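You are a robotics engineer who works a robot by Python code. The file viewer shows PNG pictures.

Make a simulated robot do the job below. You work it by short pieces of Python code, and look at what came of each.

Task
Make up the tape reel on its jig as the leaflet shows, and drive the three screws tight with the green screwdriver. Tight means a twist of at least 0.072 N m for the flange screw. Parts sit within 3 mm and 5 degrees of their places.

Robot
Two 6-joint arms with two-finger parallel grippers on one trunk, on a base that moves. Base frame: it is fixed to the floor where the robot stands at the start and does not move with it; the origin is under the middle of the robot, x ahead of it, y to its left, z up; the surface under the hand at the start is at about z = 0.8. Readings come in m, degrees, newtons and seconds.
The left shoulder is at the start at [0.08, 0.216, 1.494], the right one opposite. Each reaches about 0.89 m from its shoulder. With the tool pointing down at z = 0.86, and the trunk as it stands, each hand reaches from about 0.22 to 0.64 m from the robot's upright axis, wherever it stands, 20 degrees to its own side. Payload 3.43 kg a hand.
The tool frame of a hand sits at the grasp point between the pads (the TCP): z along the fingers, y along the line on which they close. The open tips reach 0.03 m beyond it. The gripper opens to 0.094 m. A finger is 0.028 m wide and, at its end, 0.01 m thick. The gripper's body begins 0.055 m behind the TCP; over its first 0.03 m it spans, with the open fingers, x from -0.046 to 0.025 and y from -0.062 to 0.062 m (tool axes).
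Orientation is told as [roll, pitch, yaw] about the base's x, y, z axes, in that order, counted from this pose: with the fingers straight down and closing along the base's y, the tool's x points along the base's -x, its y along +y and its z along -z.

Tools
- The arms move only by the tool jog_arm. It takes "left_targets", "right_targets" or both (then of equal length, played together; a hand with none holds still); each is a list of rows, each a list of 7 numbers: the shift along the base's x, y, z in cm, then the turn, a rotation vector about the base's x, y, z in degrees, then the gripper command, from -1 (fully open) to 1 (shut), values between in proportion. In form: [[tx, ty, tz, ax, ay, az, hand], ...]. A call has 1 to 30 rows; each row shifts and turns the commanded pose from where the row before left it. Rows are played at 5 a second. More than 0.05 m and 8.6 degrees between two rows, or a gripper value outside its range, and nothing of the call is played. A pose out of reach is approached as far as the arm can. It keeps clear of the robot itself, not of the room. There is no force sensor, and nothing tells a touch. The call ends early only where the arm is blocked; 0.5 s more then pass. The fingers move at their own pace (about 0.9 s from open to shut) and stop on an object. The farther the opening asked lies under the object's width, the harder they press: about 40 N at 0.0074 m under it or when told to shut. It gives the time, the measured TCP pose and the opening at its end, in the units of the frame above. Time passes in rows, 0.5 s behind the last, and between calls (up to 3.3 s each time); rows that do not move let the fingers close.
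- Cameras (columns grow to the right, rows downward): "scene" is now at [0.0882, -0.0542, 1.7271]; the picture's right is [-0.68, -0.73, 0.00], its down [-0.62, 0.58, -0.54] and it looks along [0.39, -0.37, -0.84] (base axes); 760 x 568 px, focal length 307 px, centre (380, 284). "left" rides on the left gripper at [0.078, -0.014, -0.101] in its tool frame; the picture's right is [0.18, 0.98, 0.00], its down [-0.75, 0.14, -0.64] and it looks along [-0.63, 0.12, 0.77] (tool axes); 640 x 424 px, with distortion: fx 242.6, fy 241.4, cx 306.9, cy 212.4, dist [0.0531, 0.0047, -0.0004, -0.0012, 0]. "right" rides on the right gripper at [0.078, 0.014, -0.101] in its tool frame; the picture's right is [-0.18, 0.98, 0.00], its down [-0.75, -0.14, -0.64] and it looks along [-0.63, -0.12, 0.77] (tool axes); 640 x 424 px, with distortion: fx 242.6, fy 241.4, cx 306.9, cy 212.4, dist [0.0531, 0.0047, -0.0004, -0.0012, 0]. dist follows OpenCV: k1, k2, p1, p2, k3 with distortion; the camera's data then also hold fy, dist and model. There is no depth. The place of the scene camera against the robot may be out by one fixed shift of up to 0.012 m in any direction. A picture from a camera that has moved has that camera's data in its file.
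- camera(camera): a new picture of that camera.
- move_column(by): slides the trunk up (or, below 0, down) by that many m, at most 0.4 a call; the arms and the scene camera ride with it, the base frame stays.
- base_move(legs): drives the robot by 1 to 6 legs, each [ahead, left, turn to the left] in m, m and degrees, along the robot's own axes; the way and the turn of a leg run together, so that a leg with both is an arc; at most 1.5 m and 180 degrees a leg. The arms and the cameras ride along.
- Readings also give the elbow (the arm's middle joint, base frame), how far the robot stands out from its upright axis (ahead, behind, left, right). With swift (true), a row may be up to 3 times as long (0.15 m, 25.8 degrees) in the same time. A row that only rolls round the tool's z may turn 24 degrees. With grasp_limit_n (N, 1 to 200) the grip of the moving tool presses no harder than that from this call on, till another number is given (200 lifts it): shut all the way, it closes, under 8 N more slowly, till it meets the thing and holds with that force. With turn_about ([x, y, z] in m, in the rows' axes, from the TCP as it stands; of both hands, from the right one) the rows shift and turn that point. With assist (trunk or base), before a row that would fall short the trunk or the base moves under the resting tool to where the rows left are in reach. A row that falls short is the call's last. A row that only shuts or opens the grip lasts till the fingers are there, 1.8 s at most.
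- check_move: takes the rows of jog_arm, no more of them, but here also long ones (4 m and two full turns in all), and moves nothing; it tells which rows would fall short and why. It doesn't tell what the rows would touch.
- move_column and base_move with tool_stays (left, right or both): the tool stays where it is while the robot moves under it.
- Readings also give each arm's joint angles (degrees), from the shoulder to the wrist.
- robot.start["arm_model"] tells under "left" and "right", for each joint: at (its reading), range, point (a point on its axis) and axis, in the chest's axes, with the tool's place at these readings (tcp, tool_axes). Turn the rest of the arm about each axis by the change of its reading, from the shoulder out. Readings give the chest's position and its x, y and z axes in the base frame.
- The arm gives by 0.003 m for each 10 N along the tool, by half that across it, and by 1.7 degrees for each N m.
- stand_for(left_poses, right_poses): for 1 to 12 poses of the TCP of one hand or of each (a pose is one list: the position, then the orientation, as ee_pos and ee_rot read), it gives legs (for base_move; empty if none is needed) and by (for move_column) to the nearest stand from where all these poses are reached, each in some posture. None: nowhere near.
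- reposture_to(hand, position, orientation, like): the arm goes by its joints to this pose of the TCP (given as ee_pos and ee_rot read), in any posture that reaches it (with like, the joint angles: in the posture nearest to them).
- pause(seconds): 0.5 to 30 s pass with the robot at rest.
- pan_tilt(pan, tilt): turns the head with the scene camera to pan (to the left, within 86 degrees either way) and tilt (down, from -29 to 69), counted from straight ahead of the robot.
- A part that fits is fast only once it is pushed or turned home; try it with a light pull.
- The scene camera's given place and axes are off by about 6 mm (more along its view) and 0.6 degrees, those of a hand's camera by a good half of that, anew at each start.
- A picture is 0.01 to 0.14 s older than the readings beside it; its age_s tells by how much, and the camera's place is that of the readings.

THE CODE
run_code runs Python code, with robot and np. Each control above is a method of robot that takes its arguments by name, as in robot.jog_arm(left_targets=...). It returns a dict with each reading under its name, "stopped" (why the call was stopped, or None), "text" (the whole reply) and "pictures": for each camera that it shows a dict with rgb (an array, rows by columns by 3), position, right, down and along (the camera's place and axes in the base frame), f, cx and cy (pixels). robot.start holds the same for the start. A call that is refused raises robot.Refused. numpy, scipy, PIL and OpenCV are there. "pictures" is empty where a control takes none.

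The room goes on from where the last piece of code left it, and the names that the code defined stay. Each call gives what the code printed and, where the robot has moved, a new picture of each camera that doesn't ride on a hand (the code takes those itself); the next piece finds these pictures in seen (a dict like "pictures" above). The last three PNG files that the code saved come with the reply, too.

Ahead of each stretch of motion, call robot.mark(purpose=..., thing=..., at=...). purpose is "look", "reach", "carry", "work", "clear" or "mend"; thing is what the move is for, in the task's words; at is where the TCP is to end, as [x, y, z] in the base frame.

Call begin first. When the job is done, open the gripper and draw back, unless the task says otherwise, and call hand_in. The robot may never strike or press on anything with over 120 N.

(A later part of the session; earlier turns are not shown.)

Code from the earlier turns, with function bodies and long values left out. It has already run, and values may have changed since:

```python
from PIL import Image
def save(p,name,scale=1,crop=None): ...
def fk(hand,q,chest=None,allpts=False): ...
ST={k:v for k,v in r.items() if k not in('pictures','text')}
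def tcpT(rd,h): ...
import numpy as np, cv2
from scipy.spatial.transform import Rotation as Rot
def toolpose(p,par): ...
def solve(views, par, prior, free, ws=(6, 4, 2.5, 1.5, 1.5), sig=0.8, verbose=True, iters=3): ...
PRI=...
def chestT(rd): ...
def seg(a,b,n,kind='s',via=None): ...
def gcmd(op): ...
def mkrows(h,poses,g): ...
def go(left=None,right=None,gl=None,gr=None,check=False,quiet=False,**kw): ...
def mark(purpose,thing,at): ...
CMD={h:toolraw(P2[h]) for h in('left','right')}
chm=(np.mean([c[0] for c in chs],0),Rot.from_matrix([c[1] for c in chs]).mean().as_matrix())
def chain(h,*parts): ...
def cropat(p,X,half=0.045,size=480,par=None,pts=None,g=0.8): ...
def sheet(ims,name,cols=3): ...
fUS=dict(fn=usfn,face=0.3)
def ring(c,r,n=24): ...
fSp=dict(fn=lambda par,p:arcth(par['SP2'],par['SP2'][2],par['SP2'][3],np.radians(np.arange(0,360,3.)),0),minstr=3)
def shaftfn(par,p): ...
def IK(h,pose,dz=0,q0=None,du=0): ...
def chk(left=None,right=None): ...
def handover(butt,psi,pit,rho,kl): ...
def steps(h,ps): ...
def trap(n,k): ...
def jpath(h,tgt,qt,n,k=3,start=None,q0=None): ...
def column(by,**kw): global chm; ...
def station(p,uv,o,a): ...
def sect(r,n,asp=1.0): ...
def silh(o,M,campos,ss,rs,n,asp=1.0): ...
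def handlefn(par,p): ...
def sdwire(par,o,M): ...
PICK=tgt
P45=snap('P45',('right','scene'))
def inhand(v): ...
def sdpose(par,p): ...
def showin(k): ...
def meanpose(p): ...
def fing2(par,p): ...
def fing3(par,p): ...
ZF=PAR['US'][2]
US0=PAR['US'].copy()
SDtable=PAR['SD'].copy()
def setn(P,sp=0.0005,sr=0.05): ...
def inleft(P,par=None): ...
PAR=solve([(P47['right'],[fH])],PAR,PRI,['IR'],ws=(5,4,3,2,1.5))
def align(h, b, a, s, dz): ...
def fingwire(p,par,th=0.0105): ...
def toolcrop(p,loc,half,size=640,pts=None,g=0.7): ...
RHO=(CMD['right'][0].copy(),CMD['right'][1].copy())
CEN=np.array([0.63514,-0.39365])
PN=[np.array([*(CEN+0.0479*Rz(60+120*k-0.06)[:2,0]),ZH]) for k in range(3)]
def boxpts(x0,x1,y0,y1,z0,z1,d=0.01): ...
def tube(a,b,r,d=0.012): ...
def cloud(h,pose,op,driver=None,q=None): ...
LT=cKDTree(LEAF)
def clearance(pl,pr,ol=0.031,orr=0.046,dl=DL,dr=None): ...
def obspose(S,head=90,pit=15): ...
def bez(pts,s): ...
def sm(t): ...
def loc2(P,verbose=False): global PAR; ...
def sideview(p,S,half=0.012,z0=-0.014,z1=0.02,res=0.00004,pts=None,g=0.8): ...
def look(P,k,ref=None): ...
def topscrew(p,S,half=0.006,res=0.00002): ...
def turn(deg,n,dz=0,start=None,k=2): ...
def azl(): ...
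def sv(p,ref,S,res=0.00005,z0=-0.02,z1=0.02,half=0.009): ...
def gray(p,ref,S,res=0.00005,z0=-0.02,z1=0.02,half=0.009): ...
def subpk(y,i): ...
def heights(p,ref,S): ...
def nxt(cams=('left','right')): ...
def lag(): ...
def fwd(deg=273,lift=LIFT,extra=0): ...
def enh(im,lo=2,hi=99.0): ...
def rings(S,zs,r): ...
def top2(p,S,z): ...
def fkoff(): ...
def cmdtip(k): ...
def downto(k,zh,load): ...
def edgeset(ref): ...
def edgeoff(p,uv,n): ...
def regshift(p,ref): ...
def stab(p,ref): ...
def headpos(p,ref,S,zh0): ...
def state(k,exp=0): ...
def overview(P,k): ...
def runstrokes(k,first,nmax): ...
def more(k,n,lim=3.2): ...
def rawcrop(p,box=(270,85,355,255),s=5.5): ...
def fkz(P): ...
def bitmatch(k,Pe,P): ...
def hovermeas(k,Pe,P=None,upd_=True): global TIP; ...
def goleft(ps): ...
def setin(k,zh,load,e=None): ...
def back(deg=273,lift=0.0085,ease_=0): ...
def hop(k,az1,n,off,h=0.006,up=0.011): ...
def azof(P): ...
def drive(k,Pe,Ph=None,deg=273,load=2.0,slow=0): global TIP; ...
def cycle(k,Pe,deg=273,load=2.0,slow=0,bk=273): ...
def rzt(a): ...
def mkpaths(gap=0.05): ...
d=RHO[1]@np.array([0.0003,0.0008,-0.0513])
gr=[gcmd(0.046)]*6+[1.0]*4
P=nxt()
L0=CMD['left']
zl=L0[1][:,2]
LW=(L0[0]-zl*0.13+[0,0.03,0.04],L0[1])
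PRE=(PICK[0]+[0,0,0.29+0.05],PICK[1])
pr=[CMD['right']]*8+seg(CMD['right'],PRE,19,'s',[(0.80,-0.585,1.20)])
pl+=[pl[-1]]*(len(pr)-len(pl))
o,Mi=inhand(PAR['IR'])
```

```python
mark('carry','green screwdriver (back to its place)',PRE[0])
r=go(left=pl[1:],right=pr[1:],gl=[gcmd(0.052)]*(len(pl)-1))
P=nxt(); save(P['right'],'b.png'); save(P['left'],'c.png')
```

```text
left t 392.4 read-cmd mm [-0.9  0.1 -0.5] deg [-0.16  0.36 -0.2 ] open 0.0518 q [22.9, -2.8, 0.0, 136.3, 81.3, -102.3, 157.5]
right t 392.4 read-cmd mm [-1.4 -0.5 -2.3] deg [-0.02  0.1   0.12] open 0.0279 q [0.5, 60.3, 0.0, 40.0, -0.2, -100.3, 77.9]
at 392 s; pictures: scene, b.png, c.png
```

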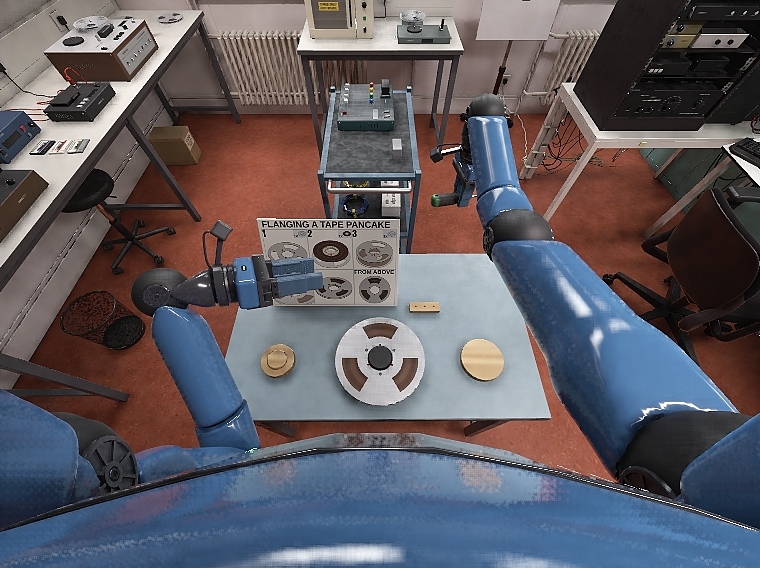

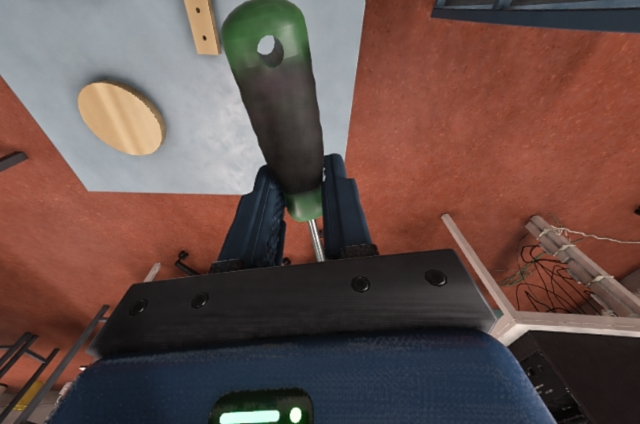

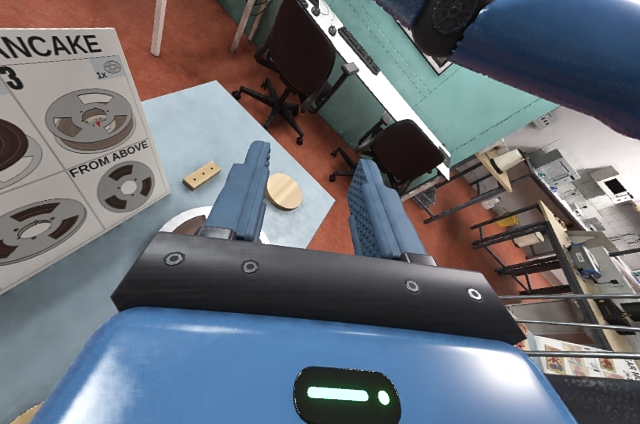

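```python
setn(P,0.0008,0.06)
PAR['IR3']=PAR['IR'].copy(); PRI['IR3']=(PAR['IR'].copy(),[.003,.002,.003,.05,.05,.05])
P['right']['sd']=('IR3',P['right'])
ims=[]
o,M=sdpose(PAR,P['right']); ims.append(cropat(P['right'],o+M[:,2]*0.06,0.075,800,pts=np.vstack([handlefn(PAR,P['right'])[0],shaftfn(PAR,P['right'])[0],sdwire(PAR,o,M)]))[0])
old=[ (n,v) for n,v in globals().items() if isinstance(v,dict) and isinstance(v.get('right'),dict) and isinstance(v['right'].get('sd'),tuple)]
print([(n,v['right']['tag'],v['right']['sd'][0],v['right']['rd']['right_opening']) for n,v in old])
for n,v in old:
    if v['right']['sd'][0]=='IR':
        p=v['right']; o,M=sdpose(PAR,p); ims.append(cropat(p,o+M[:,2]*0.06,0.075,800,pts=np.vstack([handlefn(PAR,p)[0],shaftfn(PAR,p)[0],sdwire(PAR,o,M)]))[0]); break
sheet(ims,'a.png',2)
```

```text
[('P', 'P130', 'IR3', 0.0279), ('P45', 'P45', 'IR', 0.027), ('P46', 'P46', 'IR', 0.027), ('P47', 'P47', 'IR', 0.027), ('P48', 'P48', 'IR', 0.027), ('P49', 'P49', 'IR', 0.027), ('P128', 'P128', 'IR2', 0.0462), ('P130', 'P130', 'IR3', 0.0279)]
at 392 s; pictures: a.png
```

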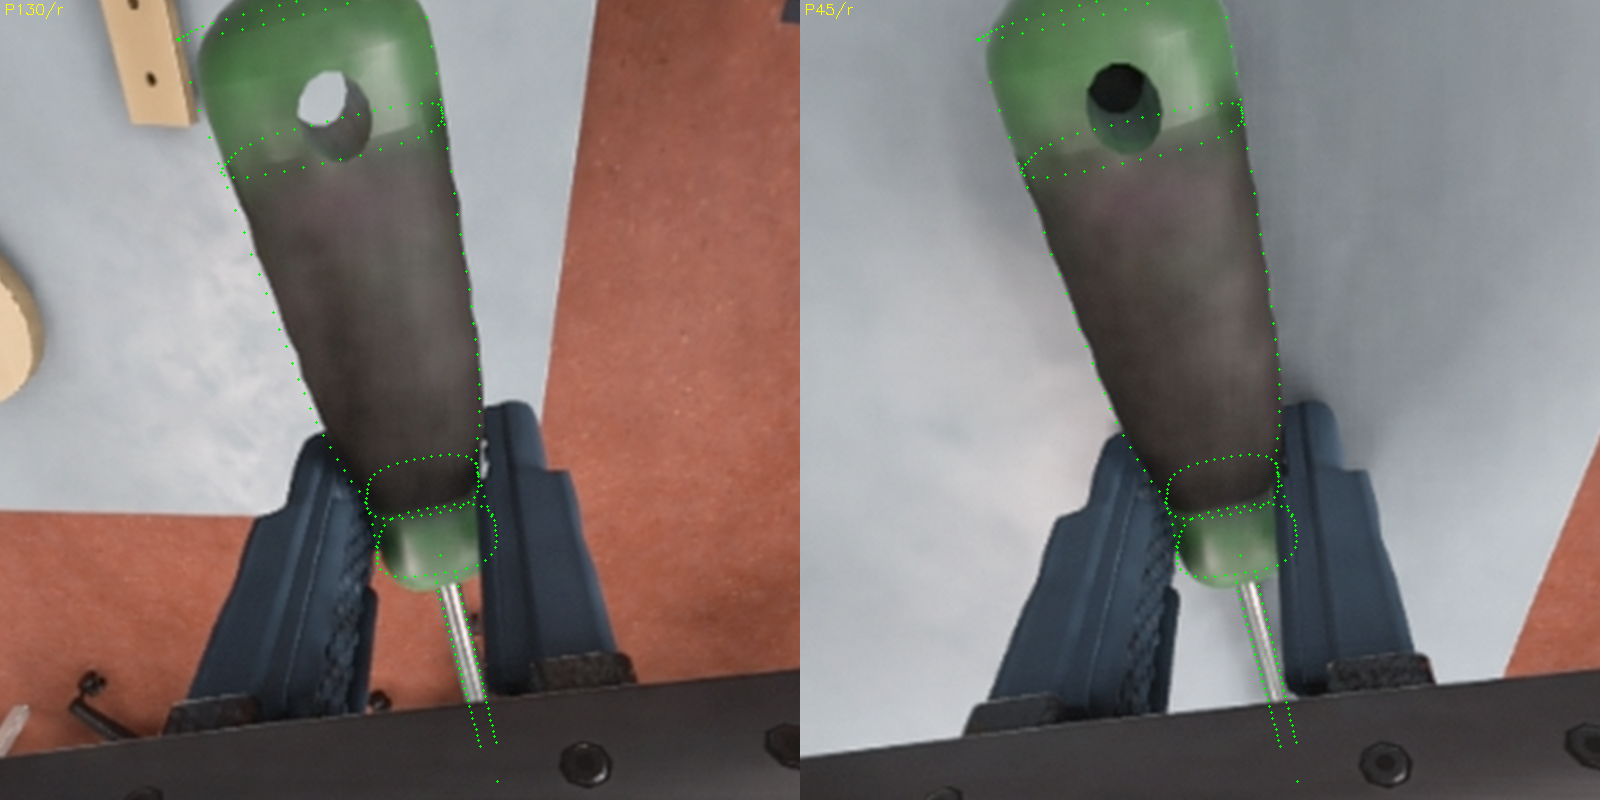

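```python
mark('carry','green screwdriver (down to its place)',PICK[0]+[0,0,0.05])
r=column(-0.29)
P=nxt(); save(P['right'],'b.png'); save(P['left'],'c.png')
setn(P,0.0008,0.06)
pp,M=toolpose(P['right'],PAR); print(np.round((pp-PICK[0])*1000,1), np.round(np.degrees(Rot.from_matrix(M@PICK[1].T).as_rotvec()),2))
p45=P45['right']; pp45,M45=toolpose(p45,PAR); print('P45',np.round((pp45-PICK[0])*1000,1),np.round((p45['cmd']['right'][0]-PICK[0])*1000,1),p45['rd']['right_joint angles'],np.round(chestT(p45['rd'])[0],4),np.round(chestT(ST)[0],4), np.round(tcpT(p45['rd'],'right')[0],4),np.round(tcpT(ST,'right')[0],4))
```

```text
column -0.29 measured -0.2873 None
left read-cmd [-0.8 -0.5 -0.4]
right read-cmd [-1.2  0.5  0.1]
chest-model [-0.1 -0.1  1.7]
[-1.4 -0.1 49.7] [-0.07  0.12  0.04]
P45 [-1.6 -1.  -1.1] [0. 0. 0.] [0.5, 61.3, 0.0, 29.0, -0.1, -90.5, 78.1] [ 0.2383 -0.3884  1.2126] [ 0.2383 -0.388   1.2153] [ 0.9721 -0.6109  0.8301] [ 0.9697 -0.61    0.8811]
at 397 s; pictures: scene, b.png, c.png
```

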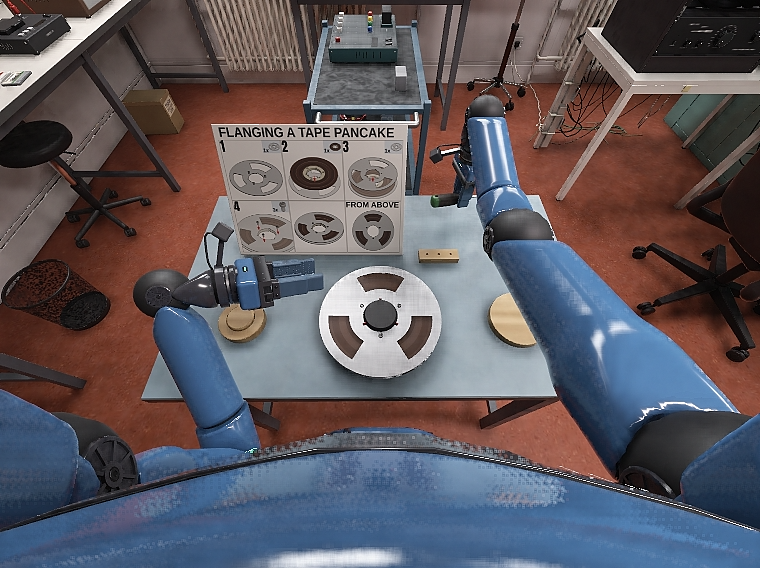

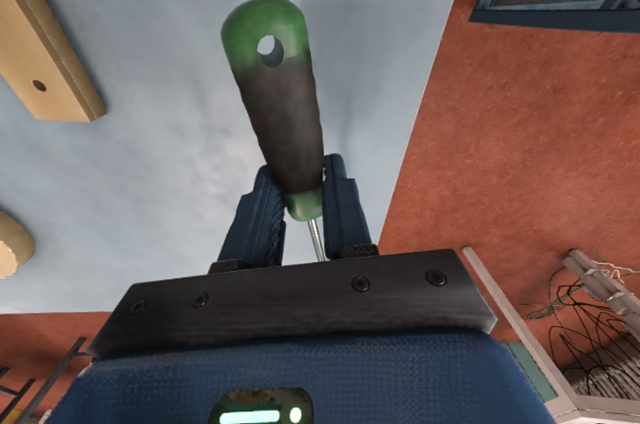

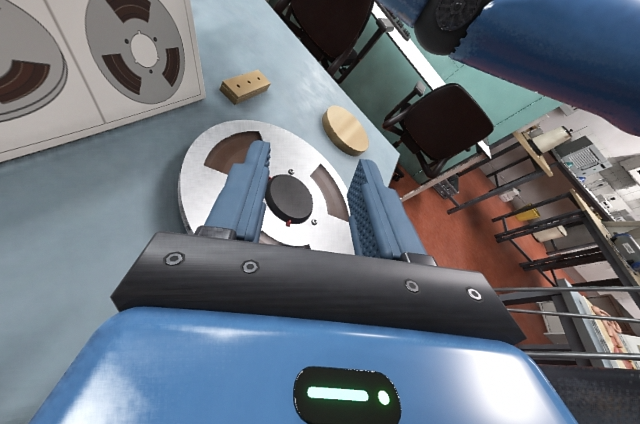

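```python
pr=chain('right',([0.0005,-0.0005,-0.0502],7))
mark('carry','green screwdriver (set down in its place)',pr[-1][0])
r=go(right=pr)
if not r['stopped']:
    c=CMD['right']; up=(c[0]+[-0.03,0,0.13],c[1])
    pr=[c]+seg(c,up,10,'s',[c[0]+[0,0,0.08]])
    print(IK('right',up))
    mark('clear','green screwdriver (let go)',up[0])
    r=go(right=pr,gr=[gcmd(0.06)]*len(pr))
P=nxt(); save(P['right'],'b.png'); save(P['left'],'c.png')
```

```text
left t 398.3 read-cmd mm [-0.9 -1.1 -0.5] deg [-0.11  0.35 -0.01] open 0.0518 q [22.8, -3.3, 0.0, 135.9, 81.1, -102.0, 156.7]
right t 398.3 read-cmd mm [-1.2 -0.2  2.1] deg [ 0.02 -0.1   0.02] open 0.0279 q [0.6, 61.5, 0.0, 28.3, 0.1, -89.8, 77.8]
(array([   0.6,   56.4,    0. ,   61.8,    0. , -115. ,   77.8]), np.float64(0.1003))
left t 401.3 read-cmd mm [ 0.   0.  -1.1] deg [-0.16  0.36 -0.2 ] open 0.0518 q [22.8, -3.2, 0.0, 135.9, 81.1, -102.0, 156.7]
right t 401.3 read-cmd mm [  5.2  -1.2 -11.6] deg [-0.41  0.02  0.12] open 0.0596 q [0.4, 57.7, 0.0, 57.3, -0.5, -115.0, 77.7]
at 401 s; pictures: scene, b.png, c.png
```

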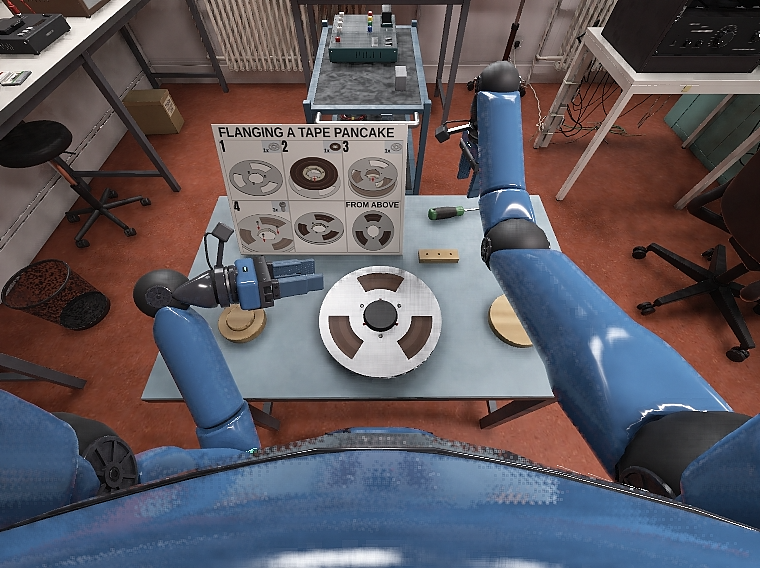

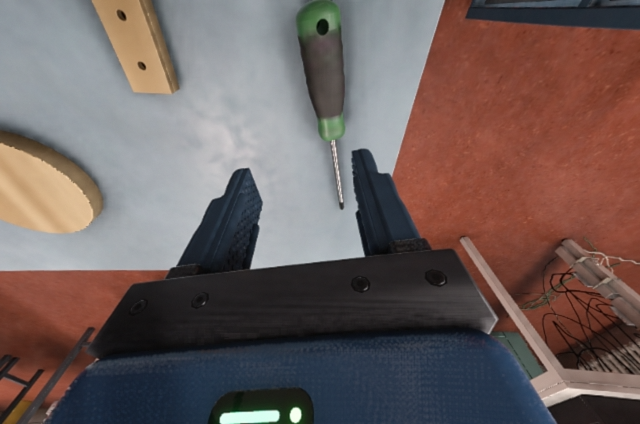

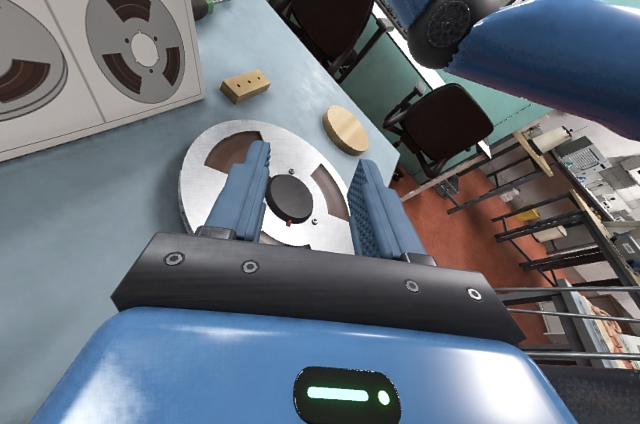

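```python
P=nxt(('left','right','scene')); setn(P,0.0008,0.06)
PAR['SD']=SDtable.copy()
o,M=sdpose(PAR,P['right'])
a=cropat(P['right'],o+M[:,2]*0.1,0.13,700,pts=np.vstack([handlefn(PAR,P['right'])[0],shaftfn(PAR,P['right'])[0],sdwire(PAR,o,M)]))[0]
C3=np.array([CEN[0],CEN[1],ZF])
pts=np.vstack([ring(C3,0.1335)]+[ring(p-[0,0,0.0041],0.0045) for p in PN])
b=cropat(P['left'],C3,0.15,700,pts=pts)[0]
sheet([a,b],'a.png',2)
im=P['scene']['rgb']
A=cv2.resize(im[255:390,305:455],None,fx=6,fy=6,interpolation=cv2.INTER_CUBIC)
B=cv2.resize(im[120:258,205:415],None,fx=810/138,fy=810/138,interpolation=cv2.INTER_CUBIC)[:810]
Image.fromarray(np.hstack([A,B])).save('b.png')
import io,contextlib
PRI['US']=(US0.copy(),[.003,.003,.003,.05,.02,.02])
par=solve([(P['left'],[fUS,fSp])],PAR,PRI,['n_%s_left'%P['left']['tag'],'US'],ws=(4,3,2,1.5),verbose=False); print(par['US'],US0)
```

```text
[ 0.6349 -0.3936  0.8323 -0.0103 -0.0017  0.0002] [ 0.6351 -0.3936  0.8328 -0.0017 -0.     -0.    ]
at 401 s; pictures: a.png
```

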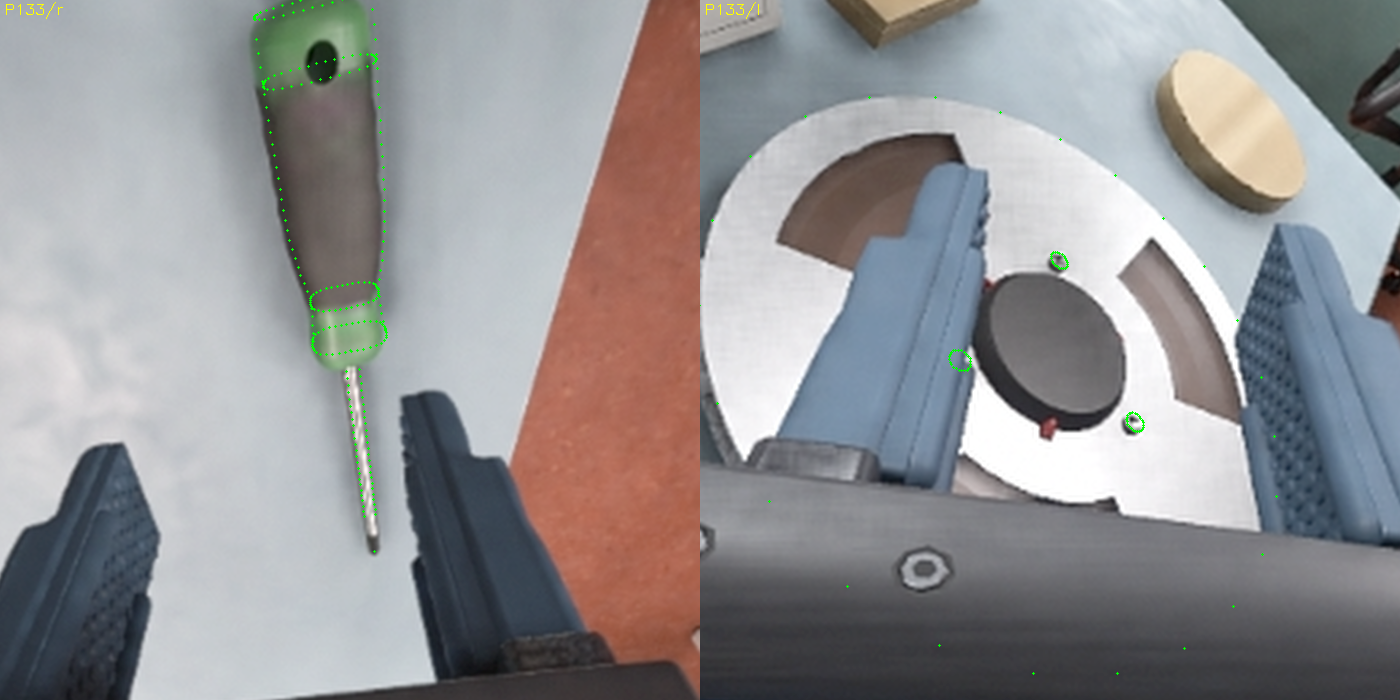

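```python
A=cv2.resize(im[255:390,305:455],None,fx=5,fy=5,interpolation=cv2.INTER_CUBIC)
B=cv2.resize(im[120:258,205:415],(1027,675),interpolation=cv2.INTER_CUBIC)
Image.fromarray(np.hstack([A,B])).save('d.png')
print(ST['left_opening'],ST['right_opening'])
```

```text
0.0518 0.0596
at 401 s; pictures: d.png
```

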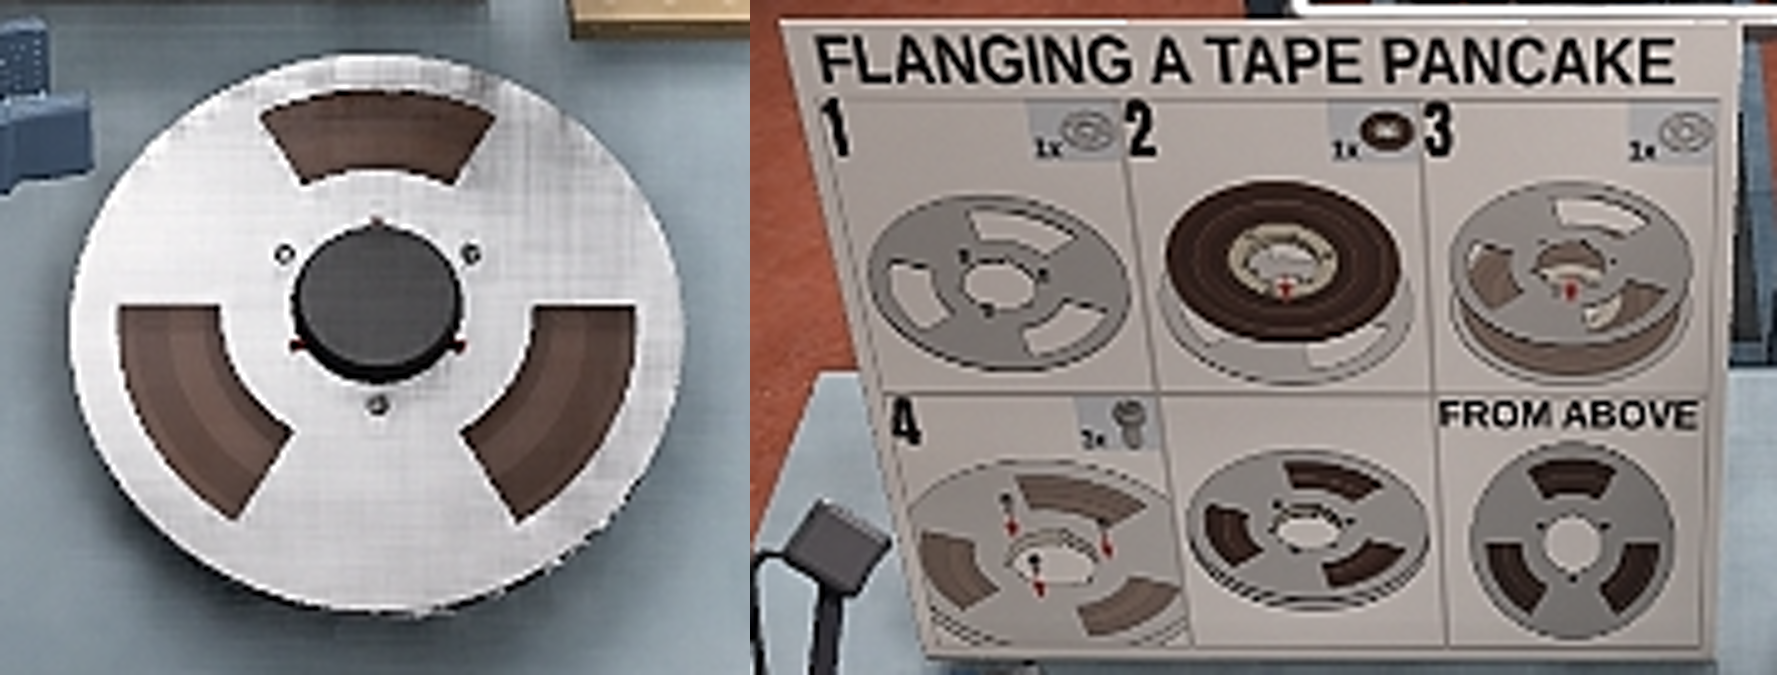

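Request:
hand_in()

```text
Handed in.
```

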